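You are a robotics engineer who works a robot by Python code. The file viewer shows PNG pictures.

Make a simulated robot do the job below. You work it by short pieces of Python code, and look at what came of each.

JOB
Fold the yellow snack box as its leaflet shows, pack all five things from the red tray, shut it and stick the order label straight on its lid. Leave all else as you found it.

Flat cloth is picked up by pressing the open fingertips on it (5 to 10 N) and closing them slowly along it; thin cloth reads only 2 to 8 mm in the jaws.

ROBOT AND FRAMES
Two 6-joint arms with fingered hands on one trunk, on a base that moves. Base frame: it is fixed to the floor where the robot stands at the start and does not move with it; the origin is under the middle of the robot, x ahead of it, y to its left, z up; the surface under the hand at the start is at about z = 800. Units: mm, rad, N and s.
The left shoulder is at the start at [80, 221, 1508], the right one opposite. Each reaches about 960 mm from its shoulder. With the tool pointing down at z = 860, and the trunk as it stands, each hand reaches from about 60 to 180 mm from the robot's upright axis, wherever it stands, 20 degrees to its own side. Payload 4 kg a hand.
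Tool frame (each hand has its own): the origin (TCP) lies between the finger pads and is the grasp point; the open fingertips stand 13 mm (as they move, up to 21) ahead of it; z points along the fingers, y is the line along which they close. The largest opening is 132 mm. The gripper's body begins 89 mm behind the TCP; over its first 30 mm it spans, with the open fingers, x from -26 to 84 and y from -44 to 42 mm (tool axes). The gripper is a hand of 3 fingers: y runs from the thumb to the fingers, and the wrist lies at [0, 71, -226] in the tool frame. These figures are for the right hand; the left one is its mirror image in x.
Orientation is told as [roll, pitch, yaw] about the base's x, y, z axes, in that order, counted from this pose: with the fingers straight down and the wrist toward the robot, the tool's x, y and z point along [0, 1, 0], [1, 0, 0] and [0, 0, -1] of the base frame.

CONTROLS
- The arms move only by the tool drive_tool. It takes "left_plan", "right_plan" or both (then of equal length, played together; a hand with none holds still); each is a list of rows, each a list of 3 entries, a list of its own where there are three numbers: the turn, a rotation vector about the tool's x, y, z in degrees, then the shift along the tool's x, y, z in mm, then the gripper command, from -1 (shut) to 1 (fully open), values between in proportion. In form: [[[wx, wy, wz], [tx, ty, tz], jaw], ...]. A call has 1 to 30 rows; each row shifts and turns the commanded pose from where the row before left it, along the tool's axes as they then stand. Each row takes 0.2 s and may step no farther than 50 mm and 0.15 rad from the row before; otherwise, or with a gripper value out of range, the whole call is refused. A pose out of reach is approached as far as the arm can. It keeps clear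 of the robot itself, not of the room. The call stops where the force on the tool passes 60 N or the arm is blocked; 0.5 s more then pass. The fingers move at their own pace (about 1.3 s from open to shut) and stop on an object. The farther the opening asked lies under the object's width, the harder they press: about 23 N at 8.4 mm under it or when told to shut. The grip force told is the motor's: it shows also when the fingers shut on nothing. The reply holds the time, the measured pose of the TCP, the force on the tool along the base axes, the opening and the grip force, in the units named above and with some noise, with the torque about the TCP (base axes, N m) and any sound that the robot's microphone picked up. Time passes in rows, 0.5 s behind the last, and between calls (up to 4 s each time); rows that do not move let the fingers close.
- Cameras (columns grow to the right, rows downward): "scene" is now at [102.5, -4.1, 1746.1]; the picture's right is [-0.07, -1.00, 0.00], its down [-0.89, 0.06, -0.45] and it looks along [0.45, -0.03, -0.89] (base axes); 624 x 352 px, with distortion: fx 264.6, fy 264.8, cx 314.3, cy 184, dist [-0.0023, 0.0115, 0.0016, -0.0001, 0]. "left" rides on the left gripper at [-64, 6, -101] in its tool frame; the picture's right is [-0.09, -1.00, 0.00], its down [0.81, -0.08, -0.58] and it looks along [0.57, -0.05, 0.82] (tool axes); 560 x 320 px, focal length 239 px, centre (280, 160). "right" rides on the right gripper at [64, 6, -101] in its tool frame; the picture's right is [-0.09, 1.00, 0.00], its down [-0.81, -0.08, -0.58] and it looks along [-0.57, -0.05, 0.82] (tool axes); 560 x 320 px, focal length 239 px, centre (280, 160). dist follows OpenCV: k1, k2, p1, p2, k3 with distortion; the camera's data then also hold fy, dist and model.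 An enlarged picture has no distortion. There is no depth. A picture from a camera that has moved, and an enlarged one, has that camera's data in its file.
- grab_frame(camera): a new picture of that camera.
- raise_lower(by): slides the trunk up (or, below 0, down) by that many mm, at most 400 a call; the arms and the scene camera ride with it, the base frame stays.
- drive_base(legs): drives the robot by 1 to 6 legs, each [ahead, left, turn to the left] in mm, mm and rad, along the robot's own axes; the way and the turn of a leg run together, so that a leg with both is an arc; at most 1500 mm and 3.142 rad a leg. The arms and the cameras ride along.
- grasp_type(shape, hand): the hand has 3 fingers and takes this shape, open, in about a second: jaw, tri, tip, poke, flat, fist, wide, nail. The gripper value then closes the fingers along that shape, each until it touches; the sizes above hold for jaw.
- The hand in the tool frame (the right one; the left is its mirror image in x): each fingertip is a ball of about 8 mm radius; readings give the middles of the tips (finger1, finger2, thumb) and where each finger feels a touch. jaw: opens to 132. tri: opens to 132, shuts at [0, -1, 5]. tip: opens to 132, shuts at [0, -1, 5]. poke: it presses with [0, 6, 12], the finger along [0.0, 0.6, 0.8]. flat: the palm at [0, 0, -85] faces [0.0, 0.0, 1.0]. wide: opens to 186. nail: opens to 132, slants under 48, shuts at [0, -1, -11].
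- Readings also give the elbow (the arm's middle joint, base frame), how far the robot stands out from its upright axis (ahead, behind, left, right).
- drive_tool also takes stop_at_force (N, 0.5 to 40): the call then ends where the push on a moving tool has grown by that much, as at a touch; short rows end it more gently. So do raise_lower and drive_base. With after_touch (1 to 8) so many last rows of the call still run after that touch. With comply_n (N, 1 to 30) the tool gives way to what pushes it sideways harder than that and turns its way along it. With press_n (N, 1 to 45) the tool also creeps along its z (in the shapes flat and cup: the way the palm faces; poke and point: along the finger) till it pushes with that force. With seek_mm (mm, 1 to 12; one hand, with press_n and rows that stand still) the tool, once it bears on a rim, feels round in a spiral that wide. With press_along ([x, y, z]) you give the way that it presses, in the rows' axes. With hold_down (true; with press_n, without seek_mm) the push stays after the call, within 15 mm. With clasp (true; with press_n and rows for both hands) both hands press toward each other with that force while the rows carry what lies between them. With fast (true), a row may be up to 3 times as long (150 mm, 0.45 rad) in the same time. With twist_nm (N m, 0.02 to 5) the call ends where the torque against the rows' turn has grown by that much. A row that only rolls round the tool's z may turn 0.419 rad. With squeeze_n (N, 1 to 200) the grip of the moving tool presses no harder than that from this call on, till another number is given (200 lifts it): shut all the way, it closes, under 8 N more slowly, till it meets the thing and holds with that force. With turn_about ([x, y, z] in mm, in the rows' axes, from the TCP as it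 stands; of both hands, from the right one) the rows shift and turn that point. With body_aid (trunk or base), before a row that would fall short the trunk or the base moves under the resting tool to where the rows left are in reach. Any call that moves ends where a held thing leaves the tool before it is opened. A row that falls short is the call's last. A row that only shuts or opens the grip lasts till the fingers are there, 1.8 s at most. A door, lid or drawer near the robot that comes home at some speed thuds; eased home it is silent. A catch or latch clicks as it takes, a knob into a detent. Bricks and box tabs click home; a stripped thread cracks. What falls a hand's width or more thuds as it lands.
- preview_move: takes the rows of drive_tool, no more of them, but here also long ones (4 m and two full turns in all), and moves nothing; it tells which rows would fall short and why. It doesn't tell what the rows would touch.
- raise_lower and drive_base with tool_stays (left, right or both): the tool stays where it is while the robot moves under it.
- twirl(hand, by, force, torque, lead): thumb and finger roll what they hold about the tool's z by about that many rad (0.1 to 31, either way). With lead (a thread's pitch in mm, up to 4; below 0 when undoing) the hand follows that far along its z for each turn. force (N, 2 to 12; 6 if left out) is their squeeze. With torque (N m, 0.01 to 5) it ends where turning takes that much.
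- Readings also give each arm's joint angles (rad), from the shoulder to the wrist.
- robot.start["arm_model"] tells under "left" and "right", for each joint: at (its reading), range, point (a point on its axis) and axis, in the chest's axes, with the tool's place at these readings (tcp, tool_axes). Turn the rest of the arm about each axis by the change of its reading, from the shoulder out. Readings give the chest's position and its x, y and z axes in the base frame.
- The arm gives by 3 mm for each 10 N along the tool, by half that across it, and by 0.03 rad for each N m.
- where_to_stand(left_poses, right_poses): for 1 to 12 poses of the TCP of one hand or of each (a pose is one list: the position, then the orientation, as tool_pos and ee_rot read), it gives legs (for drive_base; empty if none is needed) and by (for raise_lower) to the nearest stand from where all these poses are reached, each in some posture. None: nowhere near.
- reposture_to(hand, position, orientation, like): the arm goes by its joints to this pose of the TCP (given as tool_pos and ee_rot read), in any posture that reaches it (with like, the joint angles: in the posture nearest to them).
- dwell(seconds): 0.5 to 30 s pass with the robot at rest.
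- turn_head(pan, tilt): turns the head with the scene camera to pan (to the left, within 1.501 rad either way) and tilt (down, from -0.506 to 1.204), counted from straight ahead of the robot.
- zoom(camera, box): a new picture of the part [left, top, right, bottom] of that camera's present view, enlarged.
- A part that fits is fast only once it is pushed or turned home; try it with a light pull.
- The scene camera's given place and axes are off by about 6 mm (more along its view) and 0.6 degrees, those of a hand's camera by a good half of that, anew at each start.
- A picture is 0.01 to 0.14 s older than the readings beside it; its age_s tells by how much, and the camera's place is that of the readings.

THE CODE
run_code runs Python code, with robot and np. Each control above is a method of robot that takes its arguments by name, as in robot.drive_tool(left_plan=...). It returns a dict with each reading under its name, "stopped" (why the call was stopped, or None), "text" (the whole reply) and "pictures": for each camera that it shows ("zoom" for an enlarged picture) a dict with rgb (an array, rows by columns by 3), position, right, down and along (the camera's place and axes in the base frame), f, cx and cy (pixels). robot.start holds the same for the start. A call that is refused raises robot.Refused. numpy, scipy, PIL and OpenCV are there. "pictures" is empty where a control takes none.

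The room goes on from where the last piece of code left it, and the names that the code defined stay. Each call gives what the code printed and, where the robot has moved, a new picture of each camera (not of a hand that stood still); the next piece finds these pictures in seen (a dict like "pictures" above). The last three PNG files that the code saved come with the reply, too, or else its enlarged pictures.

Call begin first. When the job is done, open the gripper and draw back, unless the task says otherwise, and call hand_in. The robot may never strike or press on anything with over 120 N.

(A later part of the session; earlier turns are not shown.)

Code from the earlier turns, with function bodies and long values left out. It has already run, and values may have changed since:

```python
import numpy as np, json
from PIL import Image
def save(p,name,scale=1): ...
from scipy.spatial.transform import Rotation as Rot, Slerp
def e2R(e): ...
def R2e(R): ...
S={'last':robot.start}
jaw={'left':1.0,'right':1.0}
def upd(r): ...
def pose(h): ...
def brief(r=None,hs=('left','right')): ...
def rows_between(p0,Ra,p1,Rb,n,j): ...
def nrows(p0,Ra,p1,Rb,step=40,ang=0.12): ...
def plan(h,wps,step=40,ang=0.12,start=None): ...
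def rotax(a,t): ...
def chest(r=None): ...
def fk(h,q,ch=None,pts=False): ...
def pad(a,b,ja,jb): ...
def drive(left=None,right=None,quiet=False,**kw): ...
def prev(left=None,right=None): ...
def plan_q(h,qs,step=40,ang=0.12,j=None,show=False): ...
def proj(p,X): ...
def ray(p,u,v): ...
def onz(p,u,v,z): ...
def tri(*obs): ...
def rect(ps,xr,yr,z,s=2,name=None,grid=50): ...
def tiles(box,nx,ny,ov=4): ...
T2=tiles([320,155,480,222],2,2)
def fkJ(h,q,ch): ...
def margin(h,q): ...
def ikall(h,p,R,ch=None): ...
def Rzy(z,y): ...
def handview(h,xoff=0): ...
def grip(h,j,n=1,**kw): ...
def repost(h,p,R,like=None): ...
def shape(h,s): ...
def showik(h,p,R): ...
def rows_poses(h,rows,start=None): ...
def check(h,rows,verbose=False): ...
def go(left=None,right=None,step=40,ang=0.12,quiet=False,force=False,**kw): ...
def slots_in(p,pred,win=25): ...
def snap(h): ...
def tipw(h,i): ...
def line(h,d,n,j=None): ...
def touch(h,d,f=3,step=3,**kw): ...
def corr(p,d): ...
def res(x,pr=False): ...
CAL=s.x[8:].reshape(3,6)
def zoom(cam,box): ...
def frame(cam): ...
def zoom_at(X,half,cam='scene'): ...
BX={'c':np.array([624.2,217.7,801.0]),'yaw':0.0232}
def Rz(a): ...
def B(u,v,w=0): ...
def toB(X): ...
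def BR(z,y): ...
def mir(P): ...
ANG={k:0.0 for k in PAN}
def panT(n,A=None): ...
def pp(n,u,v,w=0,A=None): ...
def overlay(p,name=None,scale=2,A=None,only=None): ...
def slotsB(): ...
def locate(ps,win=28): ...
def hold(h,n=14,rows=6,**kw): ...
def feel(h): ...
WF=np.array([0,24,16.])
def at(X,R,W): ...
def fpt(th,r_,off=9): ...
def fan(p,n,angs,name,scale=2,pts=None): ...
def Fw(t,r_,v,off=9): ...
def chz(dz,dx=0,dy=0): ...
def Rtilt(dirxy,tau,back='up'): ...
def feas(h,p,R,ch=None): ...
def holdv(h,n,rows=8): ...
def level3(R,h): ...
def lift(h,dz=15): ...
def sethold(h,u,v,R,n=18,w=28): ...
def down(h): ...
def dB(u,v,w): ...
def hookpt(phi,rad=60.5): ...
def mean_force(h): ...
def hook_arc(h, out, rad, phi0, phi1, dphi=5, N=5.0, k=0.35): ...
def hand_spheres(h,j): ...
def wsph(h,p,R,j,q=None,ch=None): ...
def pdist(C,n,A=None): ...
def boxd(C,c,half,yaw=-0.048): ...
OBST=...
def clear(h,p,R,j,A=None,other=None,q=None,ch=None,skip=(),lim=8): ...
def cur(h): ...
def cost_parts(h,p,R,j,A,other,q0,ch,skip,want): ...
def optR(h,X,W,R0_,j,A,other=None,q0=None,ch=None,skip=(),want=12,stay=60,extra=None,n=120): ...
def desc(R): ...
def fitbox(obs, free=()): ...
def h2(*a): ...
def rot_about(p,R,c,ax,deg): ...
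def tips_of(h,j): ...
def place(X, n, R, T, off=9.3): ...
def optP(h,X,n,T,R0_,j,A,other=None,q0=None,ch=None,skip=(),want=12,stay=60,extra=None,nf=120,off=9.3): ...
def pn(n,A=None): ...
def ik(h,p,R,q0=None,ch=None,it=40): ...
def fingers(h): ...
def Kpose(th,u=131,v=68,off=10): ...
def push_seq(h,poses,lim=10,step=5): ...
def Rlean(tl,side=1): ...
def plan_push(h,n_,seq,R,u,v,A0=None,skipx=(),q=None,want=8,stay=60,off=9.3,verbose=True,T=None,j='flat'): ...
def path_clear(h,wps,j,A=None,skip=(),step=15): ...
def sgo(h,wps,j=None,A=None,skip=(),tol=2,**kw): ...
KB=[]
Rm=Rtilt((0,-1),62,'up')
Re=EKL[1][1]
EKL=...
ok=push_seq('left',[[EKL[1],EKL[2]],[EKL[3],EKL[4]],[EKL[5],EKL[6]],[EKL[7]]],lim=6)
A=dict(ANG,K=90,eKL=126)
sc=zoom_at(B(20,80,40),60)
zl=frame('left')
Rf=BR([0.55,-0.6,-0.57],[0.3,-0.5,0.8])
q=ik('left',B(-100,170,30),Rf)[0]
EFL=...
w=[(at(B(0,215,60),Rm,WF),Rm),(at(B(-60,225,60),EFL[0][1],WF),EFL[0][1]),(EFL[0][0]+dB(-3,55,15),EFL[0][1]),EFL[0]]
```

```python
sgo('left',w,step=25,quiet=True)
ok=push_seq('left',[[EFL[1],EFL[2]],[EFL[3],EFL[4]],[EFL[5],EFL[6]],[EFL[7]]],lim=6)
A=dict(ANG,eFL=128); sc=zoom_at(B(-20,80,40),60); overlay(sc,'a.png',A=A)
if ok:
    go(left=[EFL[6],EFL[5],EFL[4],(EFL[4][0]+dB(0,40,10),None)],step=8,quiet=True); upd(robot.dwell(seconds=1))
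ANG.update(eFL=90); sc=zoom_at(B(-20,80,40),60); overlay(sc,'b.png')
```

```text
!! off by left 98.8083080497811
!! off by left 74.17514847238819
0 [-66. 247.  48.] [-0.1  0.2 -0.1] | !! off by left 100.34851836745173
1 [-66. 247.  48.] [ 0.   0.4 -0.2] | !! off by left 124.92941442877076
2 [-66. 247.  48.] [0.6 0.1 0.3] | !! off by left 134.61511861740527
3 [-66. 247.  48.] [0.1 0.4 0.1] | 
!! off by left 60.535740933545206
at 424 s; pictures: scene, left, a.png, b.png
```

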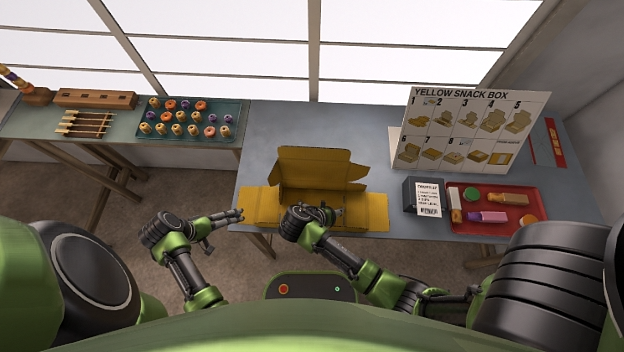

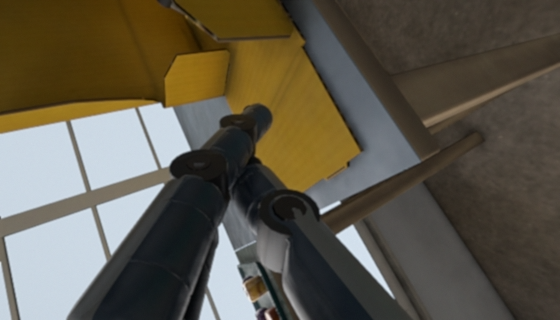

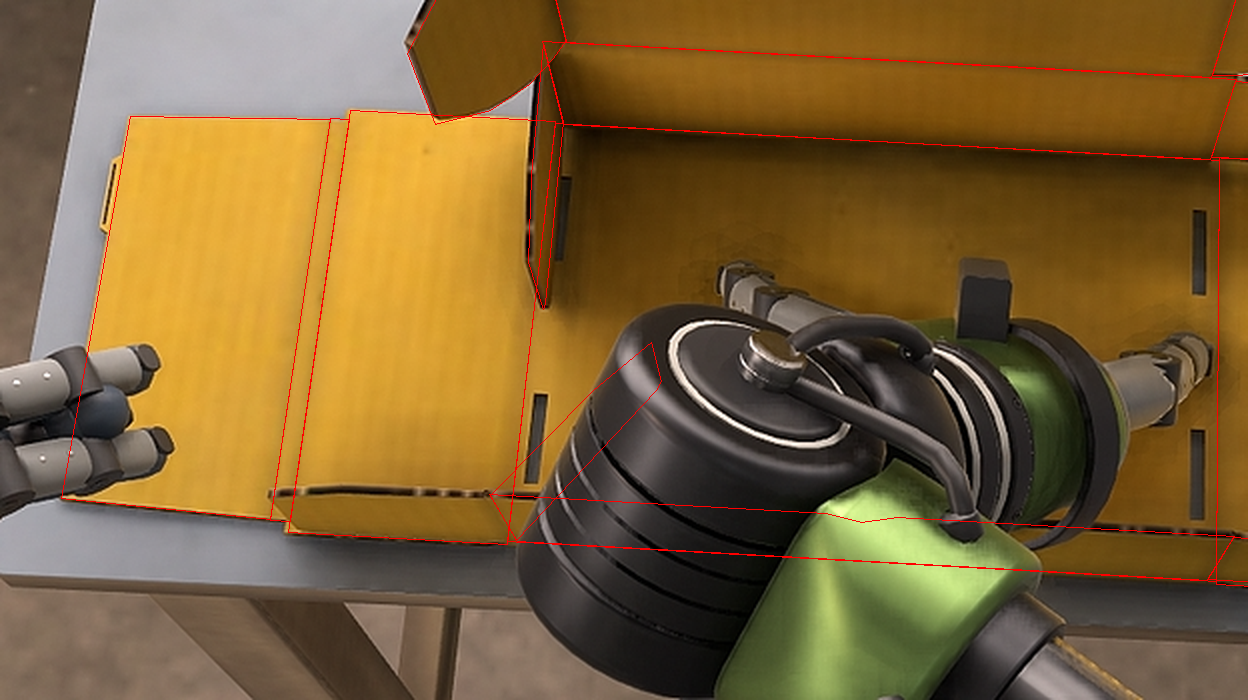

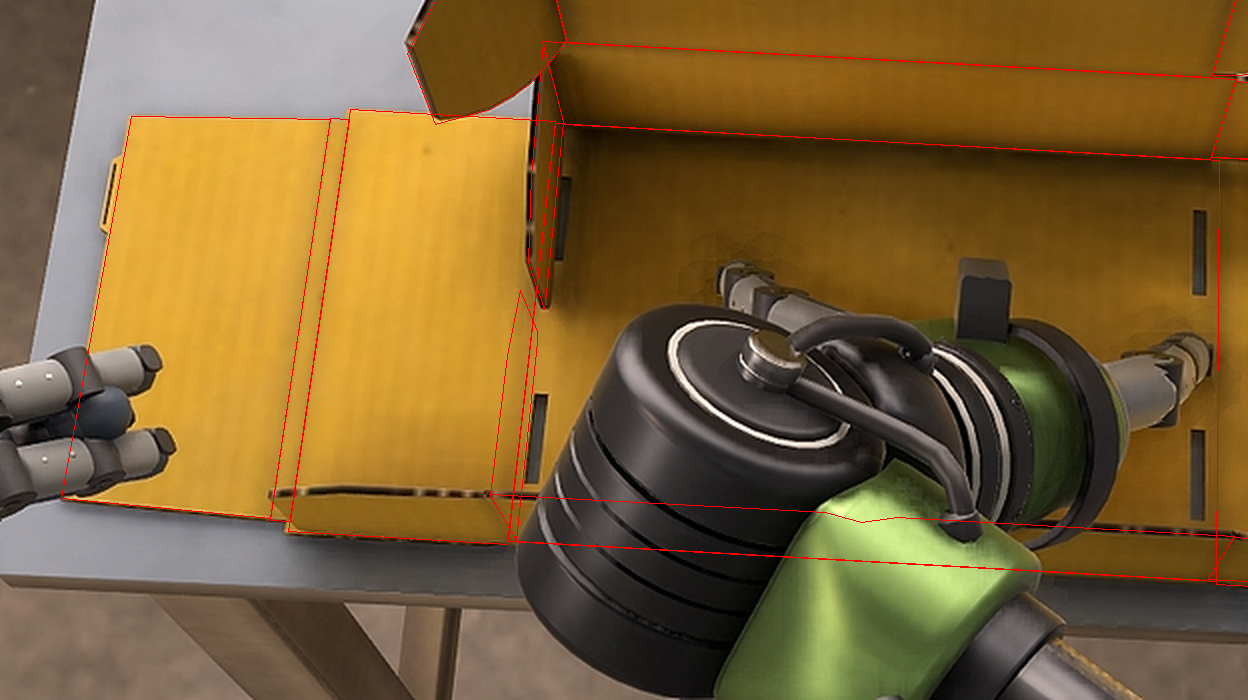

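```python
print(S['last']['text'][:1500])
t=prev(left=plan('left',[EFL[0]]))
def go(left=None,right=None,step=40,ang=0.12,quiet=False,force=False,pv=True,**kw):
    rows={}; j0=dict(jaw)
    for h,w in (('left',left),('right',right)):
        if w:
            rows[h]=plan(h,w,step,ang); c=check(h,rows[h])
            if not force and (c['err']>3 or c['sing']<0.25 or c['jump']>0.6):
                jaw.update(j0); raise RuntimeError('path bad %s %s'%(h,c))
    if pv:
        j1=dict(jaw); jaw.update(j0); a={h+'_plan':plan(h,w,max(step,45),max(ang,0.14))[:30] for h,w in (('left',left),('right',right)) if w}; jaw.update(j1)
        if len(a)==2: a['left_plan'],a['right_plan']=pad(a['left_plan'],a['right_plan'],0,0)
        t=robot.preview_move(**a)['text']
        if 'every row is in reach' not in t: jaw.update(j0); raise RuntimeError('preview: '+t[:420])
    exp={h:rows_poses(h,rows[h])[-1] for h in rows}
    r=drive(quiet=quiet,**rows,**kw)
    if not r['stopped'] and 'press_n' not in kw:
        for h in rows:
            d=np.linalg.norm(pose(h)[0]-exp[h][0])
            if d>15: raise RuntimeError('off by %s %.0f'%(h,d))
            if d>6: print('!! off by',h,round(d,1))
    return r
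```

```text
time_s: 424.3
left_tool_pos: [510.0, 465.4, 849.0]
left_ee_rot: [0.136, -0.982, -1.172]
left_force: [0.2, 0.5, 0.0]
left_mean force: [0.35, 0.23, -0.01]
left_wrist_torque: [-0.02, 0.03, 0.0]
left_width: 0.0
left_finger_force: 0.0
left_shape: flat
left_fingertips: [[-12.7, 10.9, 13.1], [12.4, 23.3, 15.2], [0.6, 24.7, -0.5]]
left_joint angles: [0.689, -0.415, 0.0, 1.953, 0.297, -1.517, -1.77]
left_elbow: [160.2, 372.7, 1080.9]
right_tool_pos: [557.1, 188.0, 817.9]
right_ee_rot: [-0.531, -0.039, 1.487]
right_force: [-1.0, -0.8, 15.6]
right_mean force: [-0.81, -1.29, 15.51]
right_still pressing with: 16
right_wrist_torque: [-0.09, 0.1, 0.07]
right_width: 131.1
right_finger_force: 0.1
right_shape: jaw
right_fingertips: [[12.1, 74.2, 5.1], [-12.5, 72.6, 3.9], [-0.3, -74.4, 4.4]]
right_touch: [[15.7, 80.1, 11.1], -, [5.3, -83.7, 9.8]]
right_joint angles: [-0.915, -0.15, 0.0, 1.688, -0.759, -1.859, -0.471]
right_elbow: [239.6, -8.3, 1063.7]
trunk travel left (down, up): [-693.0, 147.0]
robot x, y, heading: [168.9, 228.5, 0.005]
stands out: [415.0, 290.0, 425.0, 321.0]
chest position: [172.0, 225.1, 1441.1]
chest axes: [[1.0, 0.0, 0.0002], [0.0, 1.0, -0.0004], [-0.0002, 0.0004, 1.0]]
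head pan, tilt: [0.0, 1.15]
left hand would fall short: row 1, 2, 3 (row 1: the arm would meet the robot's body; short by 33.0 mm and 0.035 rad; no clear posture reaches the last pose from here; it does with the base 100.0 mm ahead and 0.0 to the left; it does with the tool turned by [0.209, 0.157, 0.017] rad about the base axes; with body_aid the robot looks for a place from which the rows are in reach)
left fingertips at the last pose, as now bent (base frame): [[453.0, 369.0, 823.0], [476.0, 376.0, 834.0], [459.0, 378.0, 843.0]]
at 424 s; pictures: scene
```

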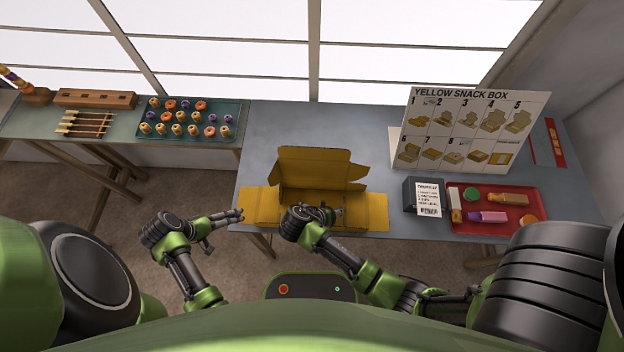

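```python
_cp=cost_parts
def elbow_pen(h,q,ch):
    ch=ch or chest(); P=fk(h,q,ch,pts=True)[2]; e=ch[1].T@(P[3]-ch[0]); w=ch[1].T@(P[5]-ch[0]); s=1 if h=='left' else -1
    d=np.hypot(max(0,e[0]-30),e[1]); rs=np.hypot(w[0]-74,w[1]-221*s)
    return max(0,180-d)**2+0.3*max(0,130-rs)**2
def cost_parts(h,p,R,j,A,other,q0,ch,skip,want):
    c,q=_cp(h,p,R,j,A,other,q0,ch,skip,want); return c+elbow_pen(h,q,ch),q
ANG['eFL']=0
Rf=BR([0.5,-0.3,-0.8],[0.7,-0.4,0.6]); q=ik('left',B(-100,170,30),Rf,[0.1,-0.5,0,2,0,-1.4,-0.6])[0]
EFL=plan_push('left','eFL',[dict(eFL=-14),dict(eFL=0),dict(F=89,eFL=25),dict(F=90,eFL=50),dict(F=90,eFL=75),dict(F=90,eFL=100),dict(F=90,eFL=114),dict(F=90,eFL=128)],Rf,-106,160,q=q)
w=[(pose('left')[0]+dB(20,-30,50),None),(EFL[0][0]+dB(30,10,85),EFL[0][1]),(EFL[0][0]+dB(-5,0,70),EFL[0][1]),EFL[0]]
print(path_clear('left',w,'flat')); t=prev(left=plan('left',w+EFL[1:],45,0.14))
```

```text
{'eFL': -14} [-128.  165.   31.] z[ 0.51 -0.31 -0.81] y[ 0.7  -0.4   0.59] [-0.1  -0.67  0.    2.15 -0.02 -1.54 -0.48] 0.0 0 {'eFL': (-0.5, 'ftip')}
{'eFL': 0} [-116.  171.   32.] z[ 0.51 -0.31 -0.81] y[ 0.7  -0.4   0.59] [-0.05 -0.64  0.    2.14 -0.02 -1.56 -0.53] 0.0 0 {'eFL': (-0.7, 'ftip')}
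{'F': 89, 'eFL': 25} [-89. 174.  33.] z[ 0.51 -0.31 -0.81] y[ 0.7  -0.4   0.59] [-0.04 -0.56  0.    2.11 -0.02 -1.61 -0.55] 0.0 0 {'eFL': (-1.0, 'ftip')}
{'F': 90, 'eFL': 50} [-64. 166.  31.] z[ 0.51 -0.42 -0.75] y[ 0.61 -0.45  0.66] [ 0.04 -0.51  0.    2.05  0.04 -1.55 -0.76] 0.0 2 {'eFL': (-6.1, 'ftip')}
{'F': 90, 'eFL': 75} [-50. 151.  28.] z[ 0.55 -0.54 -0.64] y[ 0.58 -0.31  0.75] [ 0.14 -0.48  0.    1.97  0.22 -1.49 -0.86] 0.0 2 {'eFL': (-7.4, 'ftip')}
{'F': 90, 'eFL': 100} [-42. 136.  28.] z[ 0.54 -0.55 -0.64] y[ 0.58 -0.31  0.75] [ 0.07 -0.46  0.    1.96  0.23 -1.49 -0.8 ] 0.0 0 {'eFL': (-3.3, 'ftip')}
{'F': 90, 'eFL': 114} [-41. 126.  28.] z[ 0.54 -0.56 -0.63] y[ 0.58 -0.3   0.76] [ 0.03 -0.46  0.    1.95  0.24 -1.48 -0.77] 0.0 0 {'eFL': (-0.7, 'ftip'), 'eKL': (7.1, 'ftip')}
{'F': 90, 'eFL': 128} [-41. 115.  28.] z[ 0.53 -0.56 -0.64] y[ 0.59 -0.29  0.75] [-0.01 -0.45  0.    1.95  0.25 -1.49 -0.72] 0.0 0 {'eFL': (2.2, 'ftip'), 'eKL': (6.6, 'ftip')}
{}
left hand would fall short: row 1, 2, 3, 4, 5, 6, 7, 8 (row 1: the arm would meet the robot's body; short by 31.0 mm and 0.0 rad; another posture of the arm reaches the last pose; with body_aid the robot looks for a place from which the rows are in reach)
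left fingertips at the last pose, as now bent (base frame): [[535.0, 312.0, 830.0], [558.0, 325.0, 833.0], [544.0, 324.0, 847.0]]
at 424 s; pictures: scene
```

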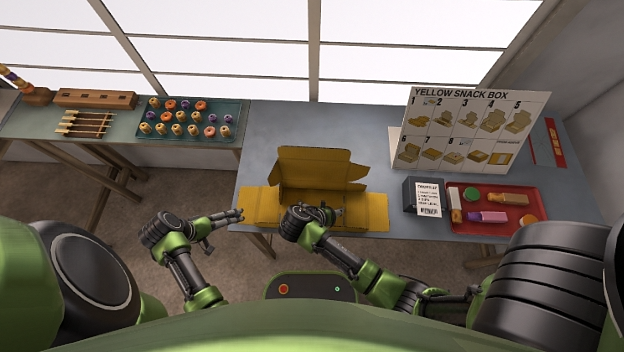

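```python
w=[(pose('left')[0]+dB(50,-50,0),None),(B(-20,175,85),EFL[0][1]),(EFL[0][0]+dB(30,0,75),EFL[0][1]),(EFL[0][0]+dB(-5,0,65),EFL[0][1]),EFL[0]]
print(path_clear('left',w,'flat'))
sgo('left',w,step=25,quiet=True)
ok=push_seq('left',[[EFL[1],EFL[2]],[EFL[3],EFL[4]],[EFL[5],EFL[6]],[EFL[7]]],lim=6)
A=dict(ANG,eFL=128); sc=zoom_at(B(-20,80,40),60); overlay(sc,'a.png',A=A)
if ok:
    go(left=[EFL[6],EFL[5],EFL[4],(EFL[4][0]+dB(30,40,10),None)],step=8,quiet=True); upd(robot.dwell(seconds=1))
ANG.update(eFL=90); sc=zoom_at(B(-20,80,40),60); overlay(sc,'b.png')
```

```text
{}
0 [-88. 173.  33.] [-0.9 -0.1  0.4] | 1 [-52. 152.  26.] [-0.8  1.5 -0.1] | 2 [-39. 125.  29.] [ 0.2  1.3 -0.1] | 3 [-43. 117.  28.] [ 0.1  1.1 -0.4] |
at 443 s; pictures: scene, left, a.png, b.png
```

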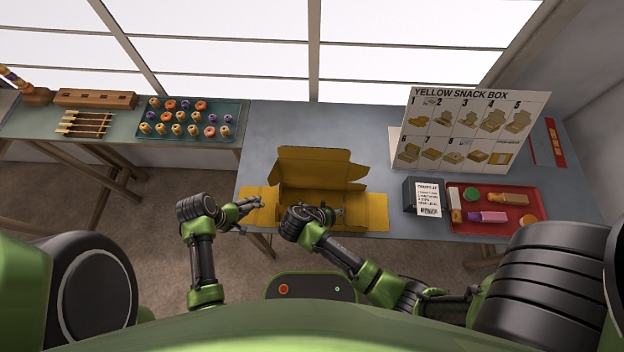

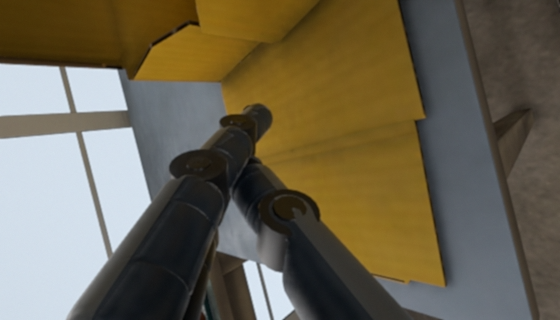

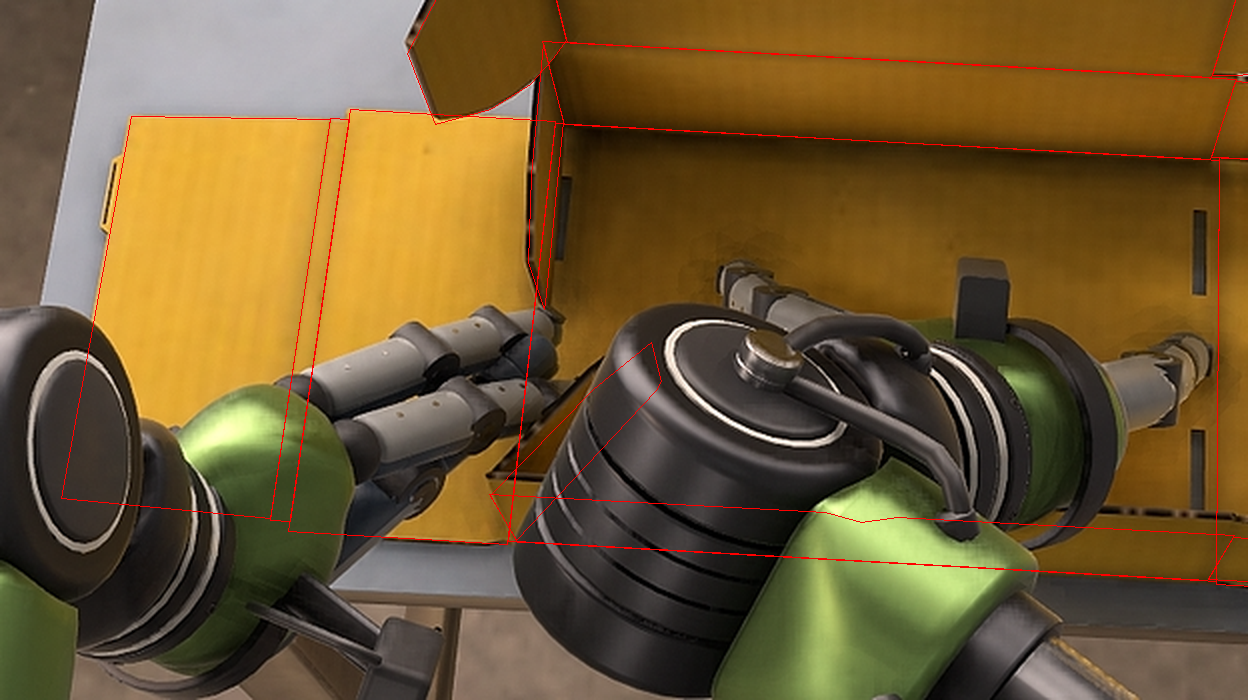

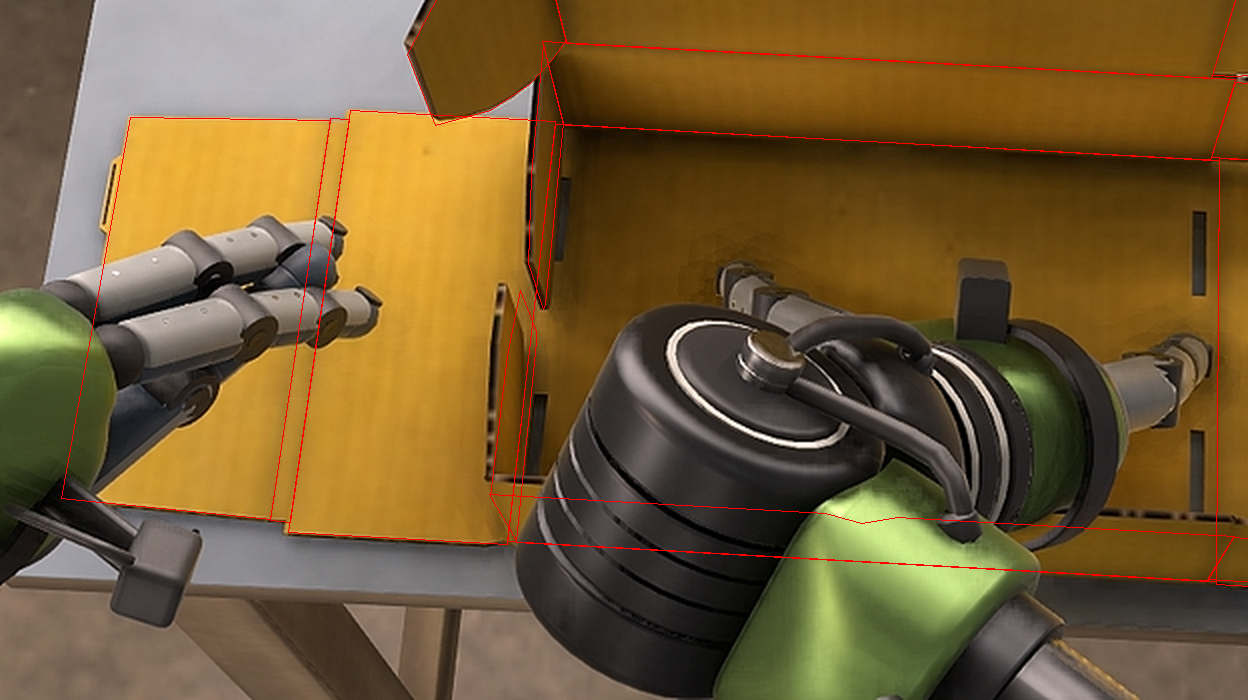

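```python
ANG['F']=91
E2=plan_push('left','eFL',[dict(eFL=137)],EFL[7][1],-106,160,q=np.array([0,-0.45,0,1.95,0.25,-1.49,-0.72]))
go(left=[(EFL[4][0]+dB(0,10,0),EFL[4][1]),EFL[4],EFL[5],EFL[6],EFL[7]],step=8,quiet=True)
ok=push_seq('left',[E2],lim=6)
go(left=[EFL[7],EFL[6],EFL[5],EFL[4],(EFL[4][0]+dB(30,40,10),None)],step=8,quiet=True); upd(robot.dwell(seconds=1))
ANG.update(eFL=90); sc=zoom_at(B(-20,80,40),60); overlay(sc,'b.png')
```

```text
{'eFL': 137} [-44. 108.  28.] z[ 0.5  -0.59 -0.64] y[ 0.62 -0.27  0.74] [-0.01 -0.44  0.    1.93  0.28 -1.54 -0.72] 0.0 0 {'eFL': (3.4, 'ftip')}
0 [-44. 107.  26.] [ 0.4  0.9 -0.4] |
at 452 s; pictures: scene, b.png
```

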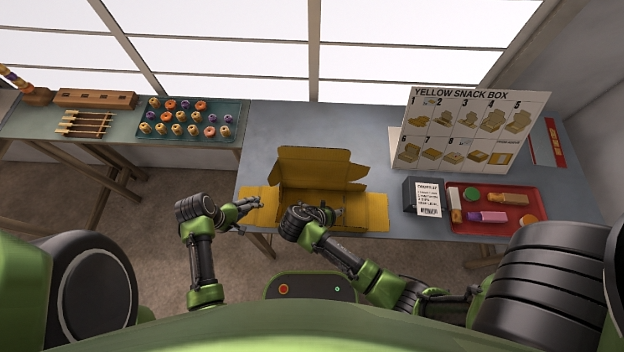

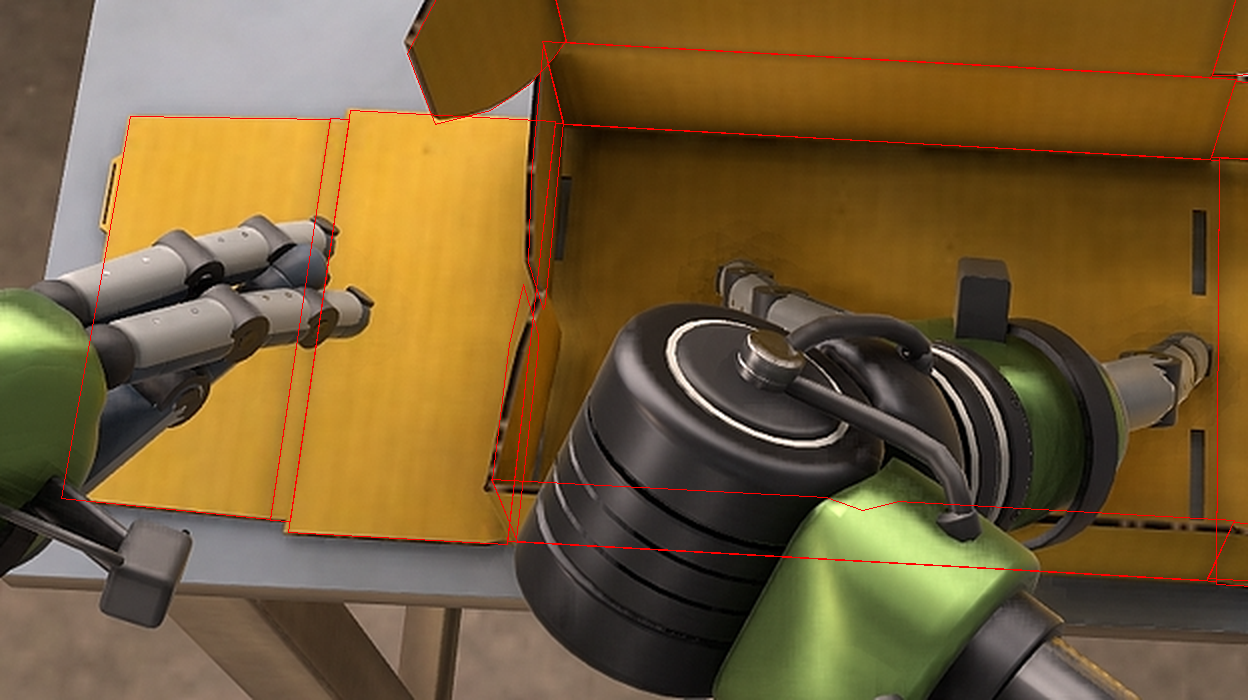

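```python
ANG.update(F=89,eFL=97)
s0=corr(robot.start['pictures']['scene'],CAL[0]); s1=frame('scene')
for a,b in (((319,80),(412,85)),((434,79),(552,91)),((319,153),(402,169)),((418,153),(520,172))):
    print(np.round(tri((s0,*a),(s1,*b))[0]),np.round(tri((s0,*a),(s1,*b))[1],1))
print(onz(s1,388,127,800),onz(s1,391,169,800))
zd=zoom_at([600,-165,840],45); save(zd,'a.png',2)
print([ (t['position'],t['cx'],t['cy']) for t in T2][:1]); Image.fromarray(T2[0]['rgb']).resize((1248,700)).save('b.png')
```

```text
[ 864.  -86. 1069.] [2. 2.]
[ 833. -497. 1080.] [1.7 1.7]
[655. -75. 913.] [3.4 3.4]
[ 635. -452.  919.] [9.5 9.5]
[906.83104521 -90.45337935 800.        ] [716.39792719 -79.36255612 800.        ]
[(array([  97.8,   -4.3, 1806. ]), -12.0, 262.0)]
at 452 s; pictures: a.png, b.png
```

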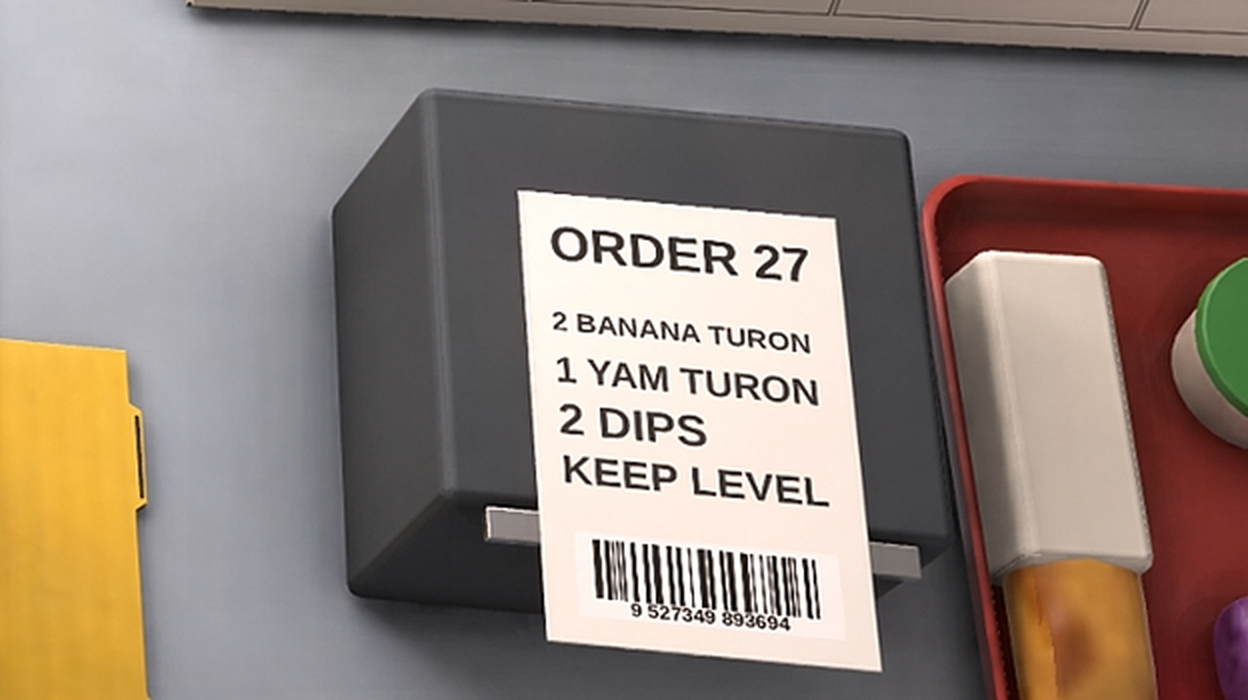

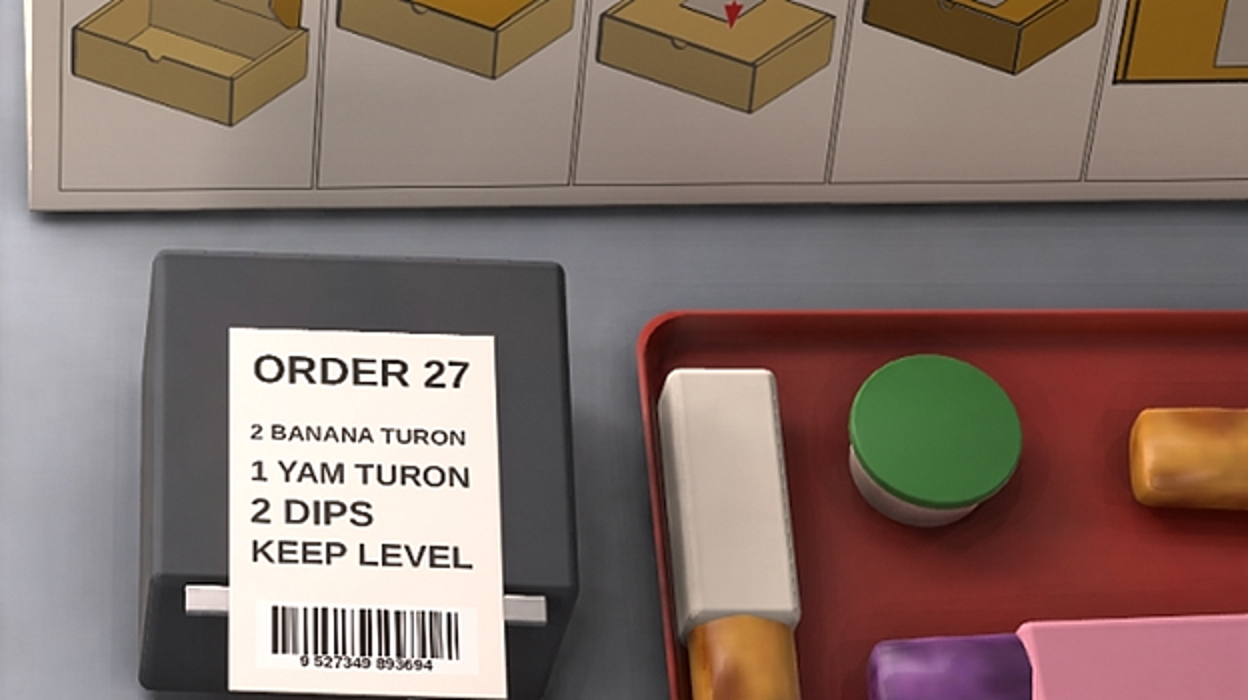

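```python
t2=corr(T2[0],CAL[0])
for nm,a,b in (('lab TL',(518,191),(229,328)),('lab TR',(836,218),(495,336)),('lab BL',(548,640),(229,691)),('disp top far L',(425,90),(158,251)),('disp top far R',(905,132),(562,262)),('disp top near L',(447,490),(152,574)),('bar L',(486,507),(186,586)),('bar R',(920,548),(546,597)),('disp bot near L',(350,594),(141,687)),('leaf BL',(186,5),(29,210))):
    X,e=tri((zd,*h2(*a)),(t2,*h2(*b))); print(nm,np.round(X,1),np.round(e,1))
```

```text
lab TL [ 626.2 -128.6  878. ] [0.2 0.2]
lab TR [ 618.6 -204.6  878.7] [0.4 0.4]
lab BL [ 512.4 -117.2  878.3] [0.3 0.3]
disp top far L [ 654.4 -110.8  875.8] [0.2 0.2]
disp top far R [ 643.2 -227.8  875.9] [0.1 0.1]
disp top near L [549.1 -99.3 878.5] [0.2 0.2]
bar L [ 545.5 -108.5  876.9] [0.1 0.1]
bar R [ 534.4 -207.4  879.7] [0.1 0.1]
disp bot near L [547.4 -99.8 805.4] [0. 0.]
leaf BL [715.5 -79.6 802.3] [0.2 0.2]
at 452 s; pictures: none, as the robot has not moved
```

```python
def boxd(C,c,half,yaw=-0.048):
    R=Rz(yaw) if len(half)==3 else half[3]
    X=np.abs((C-np.array(c))@R)-np.array(half[:3],float); return np.linalg.norm(np.maximum(X,0),axis=1)+np.minimum(X.max(1),0)
Rl=Rz(-0.055)@Rot.from_euler('y',np.radians(29)).as_matrix()
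OBST['disp']=([596,-164,839],[55,60,39,Rz(-0.1)]); OBST['label']=([565.5,-161,878],[58,39,1,Rz(-0.1)])
OBST['leaflet']=(np.array([779,-290,936])+Rl[:,0]*40,[42,212,156,Rl])
MM=np.diag([1,-1,1.]); MX=np.diag([-1,1,1.])
def mirR(R): Y=Rz(BX['yaw']); return Y@MM@Y.T@R@MX
def mirp(p): b=toB(p); return B(b[0],-b[1],b[2])
# left hand out of the way and open
go(left=[(B(0,200,110),EFL[0][1])],quiet=True)
r=shape('left','jaw')
lift('right',20)
Rr0=mirR(EFL[0][1])
w=[(B(-20,-30,130),None),(B(-30,-110,150),Rlean(35)),(B(-40,-170,140),Rr0)]
print(path_clear('right',w,1)); sgo('right',w,tol=0)
r=shape('right','flat'); print(r['right_fingertips'])
RHL=mirR(Rlean(30))
w=[(B(-20,110,150),None),(B(-15,20,130),RHL,0.6),(B(-3,12,40),RHL)]
print(path_clear('left',w,0.6))
```

```text
{'ik': (-1.0, '')}
Traceback (most recent call last):
  File "code80", line 17, in <module>
    print(path_clear('right',w,1)); sgo('right',w,tol=0)
                                    ~~~^^^^^^^^^^^^^^^^^
  File "code67", line 13, in sgo
    if w and min(v[0] for v in w.values())<tol: raise RuntimeError('not clear %s'%w)
                                                ^^^^^^^^^^^^^^^^^^^^^^^^^^^^^^^^^^^^
RuntimeError: not clear {'ik': (-1.0, '')}
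at 455 s; pictures: scene, right, left
```

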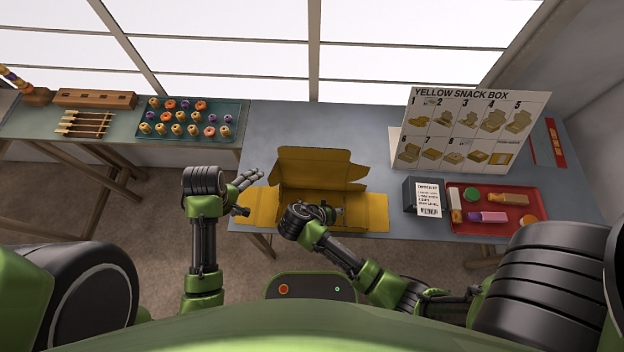

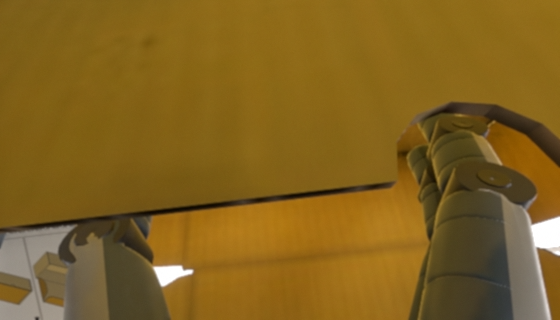

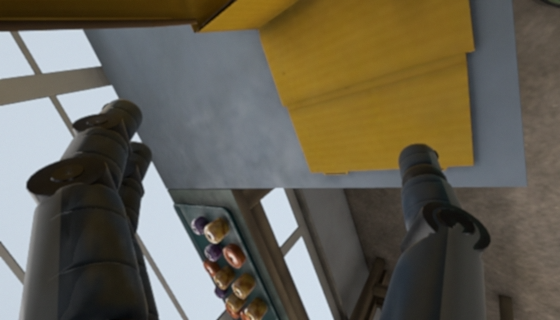

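```python
w=[(B(-15,-30,100),Rlean(34)),(B(-25,-110,115),Rlean(42)),(B(-40,-170,130),Rr0)]
print(path_clear('right',w,1)); sgo('right',w,tol=0)
r=shape('right','flat'); print(r['right_fingertips'])
RHL=mirR(Rlean(30))
w=[(B(-10,130,130),mirR(Rlean(42))),(B(-12,15,105),mirR(Rlean(35)),0.6),(B(-3,12,45),RHL)]
print(path_clear('left',w,0.6))
```

```text
{'ik': (-1.4, '')}
Traceback (most recent call last):
  File "code81", line 3, in <module>
    print(path_clear('right',w,1)); sgo('right',w,tol=0)
                                    ~~~^^^^^^^^^^^^^^^^^
  File "code67", line 13, in sgo
    if w and min(v[0] for v in w.values())<tol: raise RuntimeError('not clear %s'%w)
                                                ^^^^^^^^^^^^^^^^^^^^^^^^^^^^^^^^^^^^
RuntimeError: not clear {'ik': (-1.4, '')}
at 455 s; pictures: none, as the robot has not moved
```

```python
print(check('right',plan('right',w),True))
```

```text
0 [551. 187. 866.] [-0.95 -0.17  0.    1.84 -0.82 -1.97 -0.55] 0.0
1 [545. 187. 901.] [-0.98 -0.2   0.    1.94 -0.88 -2.01 -0.6 ] 7.2
2 [540. 160. 906.] [-0.98 -0.26  0.    2.   -0.91 -2.   -0.58] 0.0
3 [535. 134. 911.] [-0.97 -0.34  0.    2.06 -0.94 -1.96 -0.56] 0.0
4 [530. 107. 916.] [-0.95 -0.42  0.    2.11 -0.97 -1.91 -0.52] 0.0
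5 [528. 102. 917.] [-0.89 -0.43  0.    2.15 -0.89 -1.91 -0.49] 0.0
6 [527.  97. 919.] [-0.83 -0.44  0.    2.18 -0.81 -1.91 -0.46] 0.0
7 [525.  91. 920.] [-0.76 -0.45  0.    2.22 -0.72 -1.91 -0.44] 0.0
8 [523.  86. 921.] [-0.69 -0.46  0.    2.25 -0.64 -1.9  -0.42] 0.0
9 [522.  81. 923.] [-0.61 -0.47  0.    2.28 -0.55 -1.9  -0.41] 0.0
10 [520.  75. 924.] [-0.53 -0.48  0.    2.31 -0.46 -1.89 -0.4 ] 0.0
11 [518.  70. 926.] [-0.43 -0.49  0.    2.33 -0.38 -1.89 -0.4 ] 0.0
12 [516.  64. 927.] [-0.34 -0.5   0.    2.34 -0.29 -1.89 -0.41] 0.0
13 [515.  59. 928.] [-0.24 -0.5   0.    2.35 -0.2  -1.89 -0.42] 0.0
14 [513.  54. 930.] [-0.14 -0.5   0.    2.36 -0.11 -1.91 -0.43] 0.0
15 [511.  48. 931.] [-0.04 -0.5   0.    2.36 -0.02 -1.93 -0.44] 0.0
{'err': 7.2, 'margin': 0.0, 'sing': 1.89, 'jump': 0.11, 'q': [-0.04, -0.5, 0.0, 2.36, -0.02, -1.93, -0.44]}
at 455 s; pictures: none, as the robot has not moved
```

```python
r=upd(robot.raise_lower(by=60)); 
w=[(B(-15,-30,120),Rlean(36)),(B(-25,-110,130),Rlean(42)),(B(-40,-170,140),Rr0)]
print(path_clear('right',w,1)); sgo('right',w,tol=0)
r=shape('right','flat'); print(r['right_fingertips'])
RHL=mirR(Rlean(30))
w=[(B(-10,130,150),mirR(Rlean(42))),(B(-12,15,115),mirR(Rlean(35)),0.6),(B(-3,12,45),RHL)]
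print(path_clear('left',w,0.6)); sgo('left',w,j=0.6)
r=sethold('left',-3,12,RHL,n=18,w=28)
sc=zoom_at(B(0,-30,40),85); overlay(sc,'b.png')
```

```text
{}
t 459.9 stopped None
  right [511.5, 47.6, 942.3] [0.015, -0.63, 0.465] F [-0.4, -1.5, 0.9] w 131.4 gf 0.0
[[11.2, 22.7, 15.3], [-11.7, 23.4, 16.1], [-0.1, 22.4, 2.3]]
{'dL': (-9.0, 'ftip'), 'other': (7.8, 'wr')}
Traceback (most recent call last):
  File "code83", line 8, in <module>
    print(path_clear('left',w,0.6)); sgo('left',w,j=0.6)
                                     ~~~^^^^^^^^^^^^^^^^
  File "code67", line 13, in sgo
    if w and min(v[0] for v in w.values())<tol: raise RuntimeError('not clear %s'%w)
                                                ^^^^^^^^^^^^^^^^^^^^^^^^^^^^^^^^^^^^
RuntimeError: not clear {'dL': (-9.0, 'ftip'), 'other': (7.8, 'wr')}
at 461 s; pictures: scene, right, left
```

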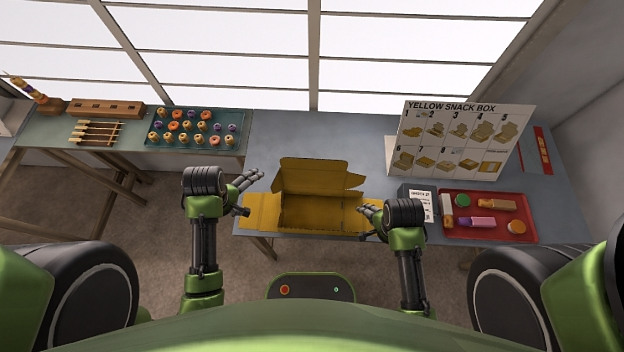

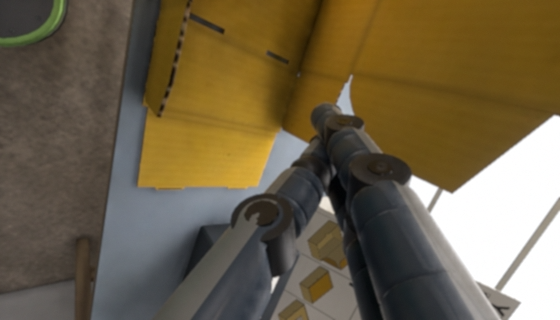

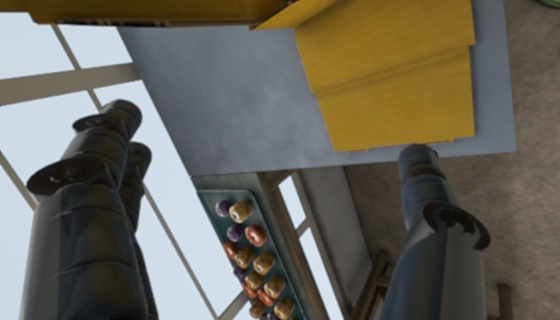

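```python
sgo('right',[(B(-40,-205,140),None)],quiet=True)
w=[(B(-45,195,160),mirR(Rlean(42)),0.6),(B(-40,100,145),mirR(Rlean(42))),(B(-20,15,120),mirR(Rlean(35))),(B(-3,12,45),RHL)]
print(path_clear('left',w,0.8)); sgo('left',w,j=0.6)
r=sethold('left',-3,12,RHL,n=18,w=28)
sc=zoom_at(B(0,-30,40),85); overlay(sc,'b.png')
```

```text
{'dL': (-0.4, 'ftip')}
t 467.2 stopped None
  left [559.0, 228.2, 846.6] [0.524, -0.006, -1.622] F [0.6, -0.3, -0.5] w 105.2 gf 0.1
t 472.4 stopped None
  left [559.9, 227.5, 818.7] [0.52, -0.05, -1.627] F [-0.6, 2.8, 16.2] w 104.7 gf 0.1
['left_touch: [[-15.0, 64.7, 12.8], -, [-4.6, -70.0, 12.6]]']
at 472 s; pictures: scene, right, left, b.png
```

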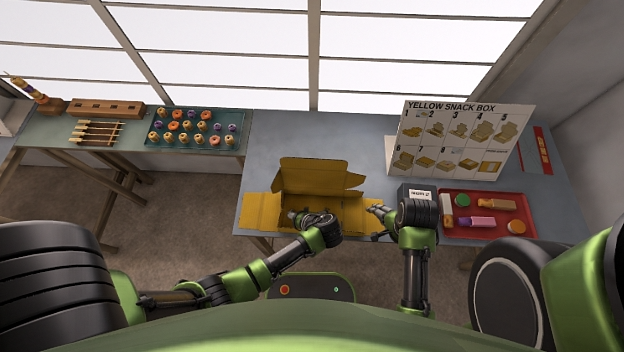

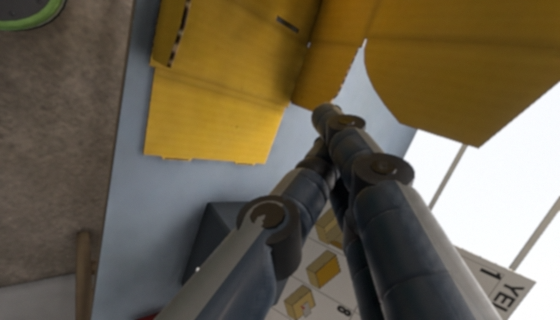

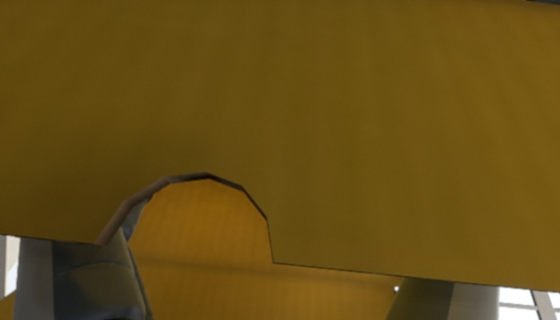

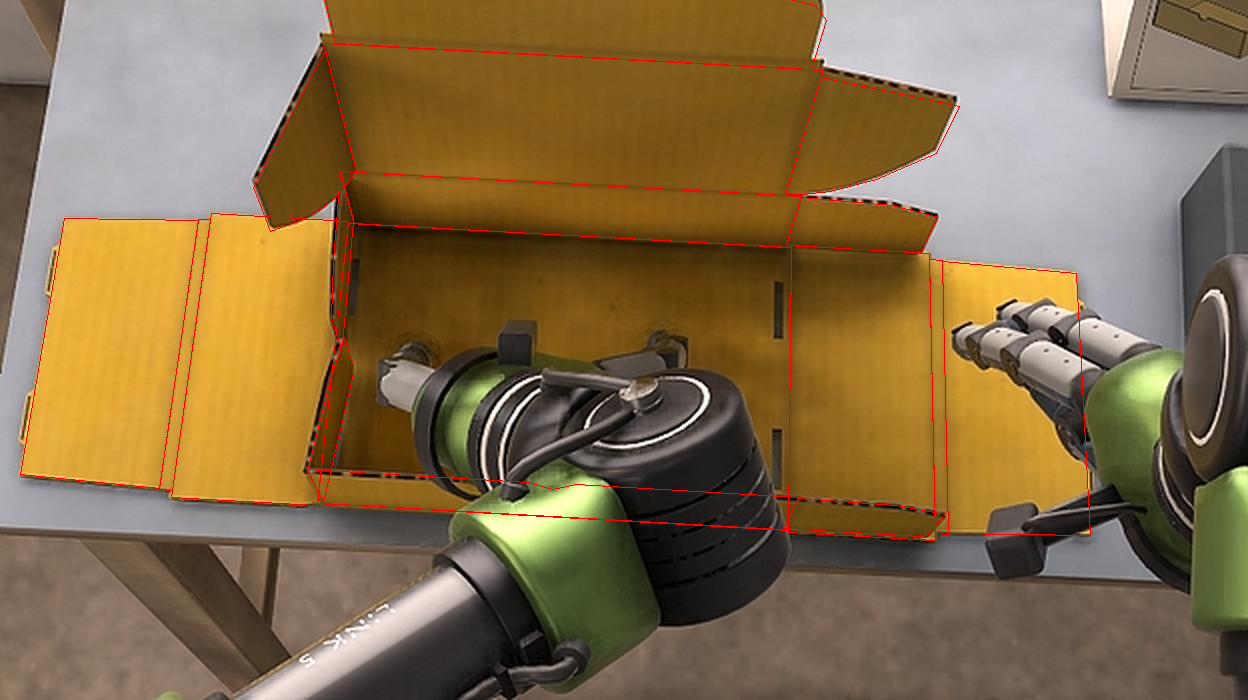

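```python
lift('left',20); r=sethold('left',-3,22,RHL,n=20,w=26)
seqF=[dict(eFR=-14),dict(eFR=0),dict(F=90,eFR=25),dict(F=90,eFR=50),dict(F=90,eFR=75),dict(F=90,eFR=100),dict(F=90,eFR=116),dict(F=90,eFR=130)]
EFR=plan_push('right','eFR',seqF,Rr0,-106,-160)
w=[(EFR[0][0]+dB(20,0,85),EFR[0][1]),(EFR[0][0]+dB(-5,0,65),EFR[0][1]),EFR[0]]
print(path_clear('right',w,'flat')); t=prev(right=plan('right',w+EFR[1:],45,0.14))
```

```text
t 478.2 stopped None
  left [560.4, 236.8, 820.2] [0.532, -0.05, -1.638] F [-0.1, 1.8, 21.6] w 105.6 gf 0.0
['left_touch: [[-15.7, 66.2, 13.4], -, [-5.3, -69.9, 11.9]]']
{'eFR': -14} [-128. -169.   33.] z[ 0.45  0.26 -0.85] y[0.74 0.43 0.52] [-0.21 -0.65  0.    1.99 -0.04 -1.49 -0.24] 0.0 1 {'eFR': (-0.5, 'ftip')}
{'eFR': 0} [-115. -174.   33.] z[ 0.45  0.26 -0.85] y[0.74 0.43 0.52] [-0.15 -0.62  0.    1.98 -0.05 -1.5  -0.31] 0.0 0 {'eFR': (-0.6, 'ftip')}
{'F': 90, 'eFR': 25} [ -88. -174.   33.] z[ 0.45  0.26 -0.85] y[0.74 0.43 0.52] [-0.12 -0.55  0.    1.95 -0.05 -1.54 -0.34] 0.0 0 {'eFR': (-0.5, 'ftip')}
{'F': 90, 'eFR': 50} [ -72. -168.   33.] z[ 0.45  0.26 -0.85] y[0.74 0.43 0.52] [-0.13 -0.51  0.    1.92 -0.05 -1.56 -0.32] 0.0 0 {'eFR': (0.4, 'ftip')}
{'F': 90, 'eFR': 75} [ -59. -157.   33.] z[ 0.45  0.26 -0.85] y[0.74 0.43 0.52] [-0.18 -0.47  0.    1.9  -0.05 -1.58 -0.28] 0.0 0 {'eFR': (0.3, 'ftip')}
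{'F': 90, 'eFR': 100} [ -49. -140.   32.] z[ 0.43  0.34 -0.84] y[0.73 0.41 0.54] [-0.14 -0.43  0.    1.87  0.03 -1.58 -0.37] 0.0 1 {'eFR': (0.2, 'ftip')}
{'F': 90, 'eFR': 116} [ -47. -128.   32.] z[ 0.37  0.43 -0.82] y[0.74 0.4  0.54] [-0.09 -0.39  0.    1.83  0.1  -1.62 -0.48] 0.0 1 {'eFR': (0.2, 'ftip')}
{'F': 90, 'eFR': 130} [ -48. -117.   32.] z[ 0.3   0.51 -0.81] y[0.75 0.4  0.52] [-0.06 -0.35  0.    1.79  0.16 -1.69 -0.55] 0.0 1 {'eFR': (0.2, 'ftip')}
{}
every row is in reach
right fingertips at the last pose, as now bent (base frame): [[525.0, 129.0, 835.0], [538.0, 110.0, 829.0], [526.0, 112.0, 844.0]]
at 478 s; pictures: scene, left
```

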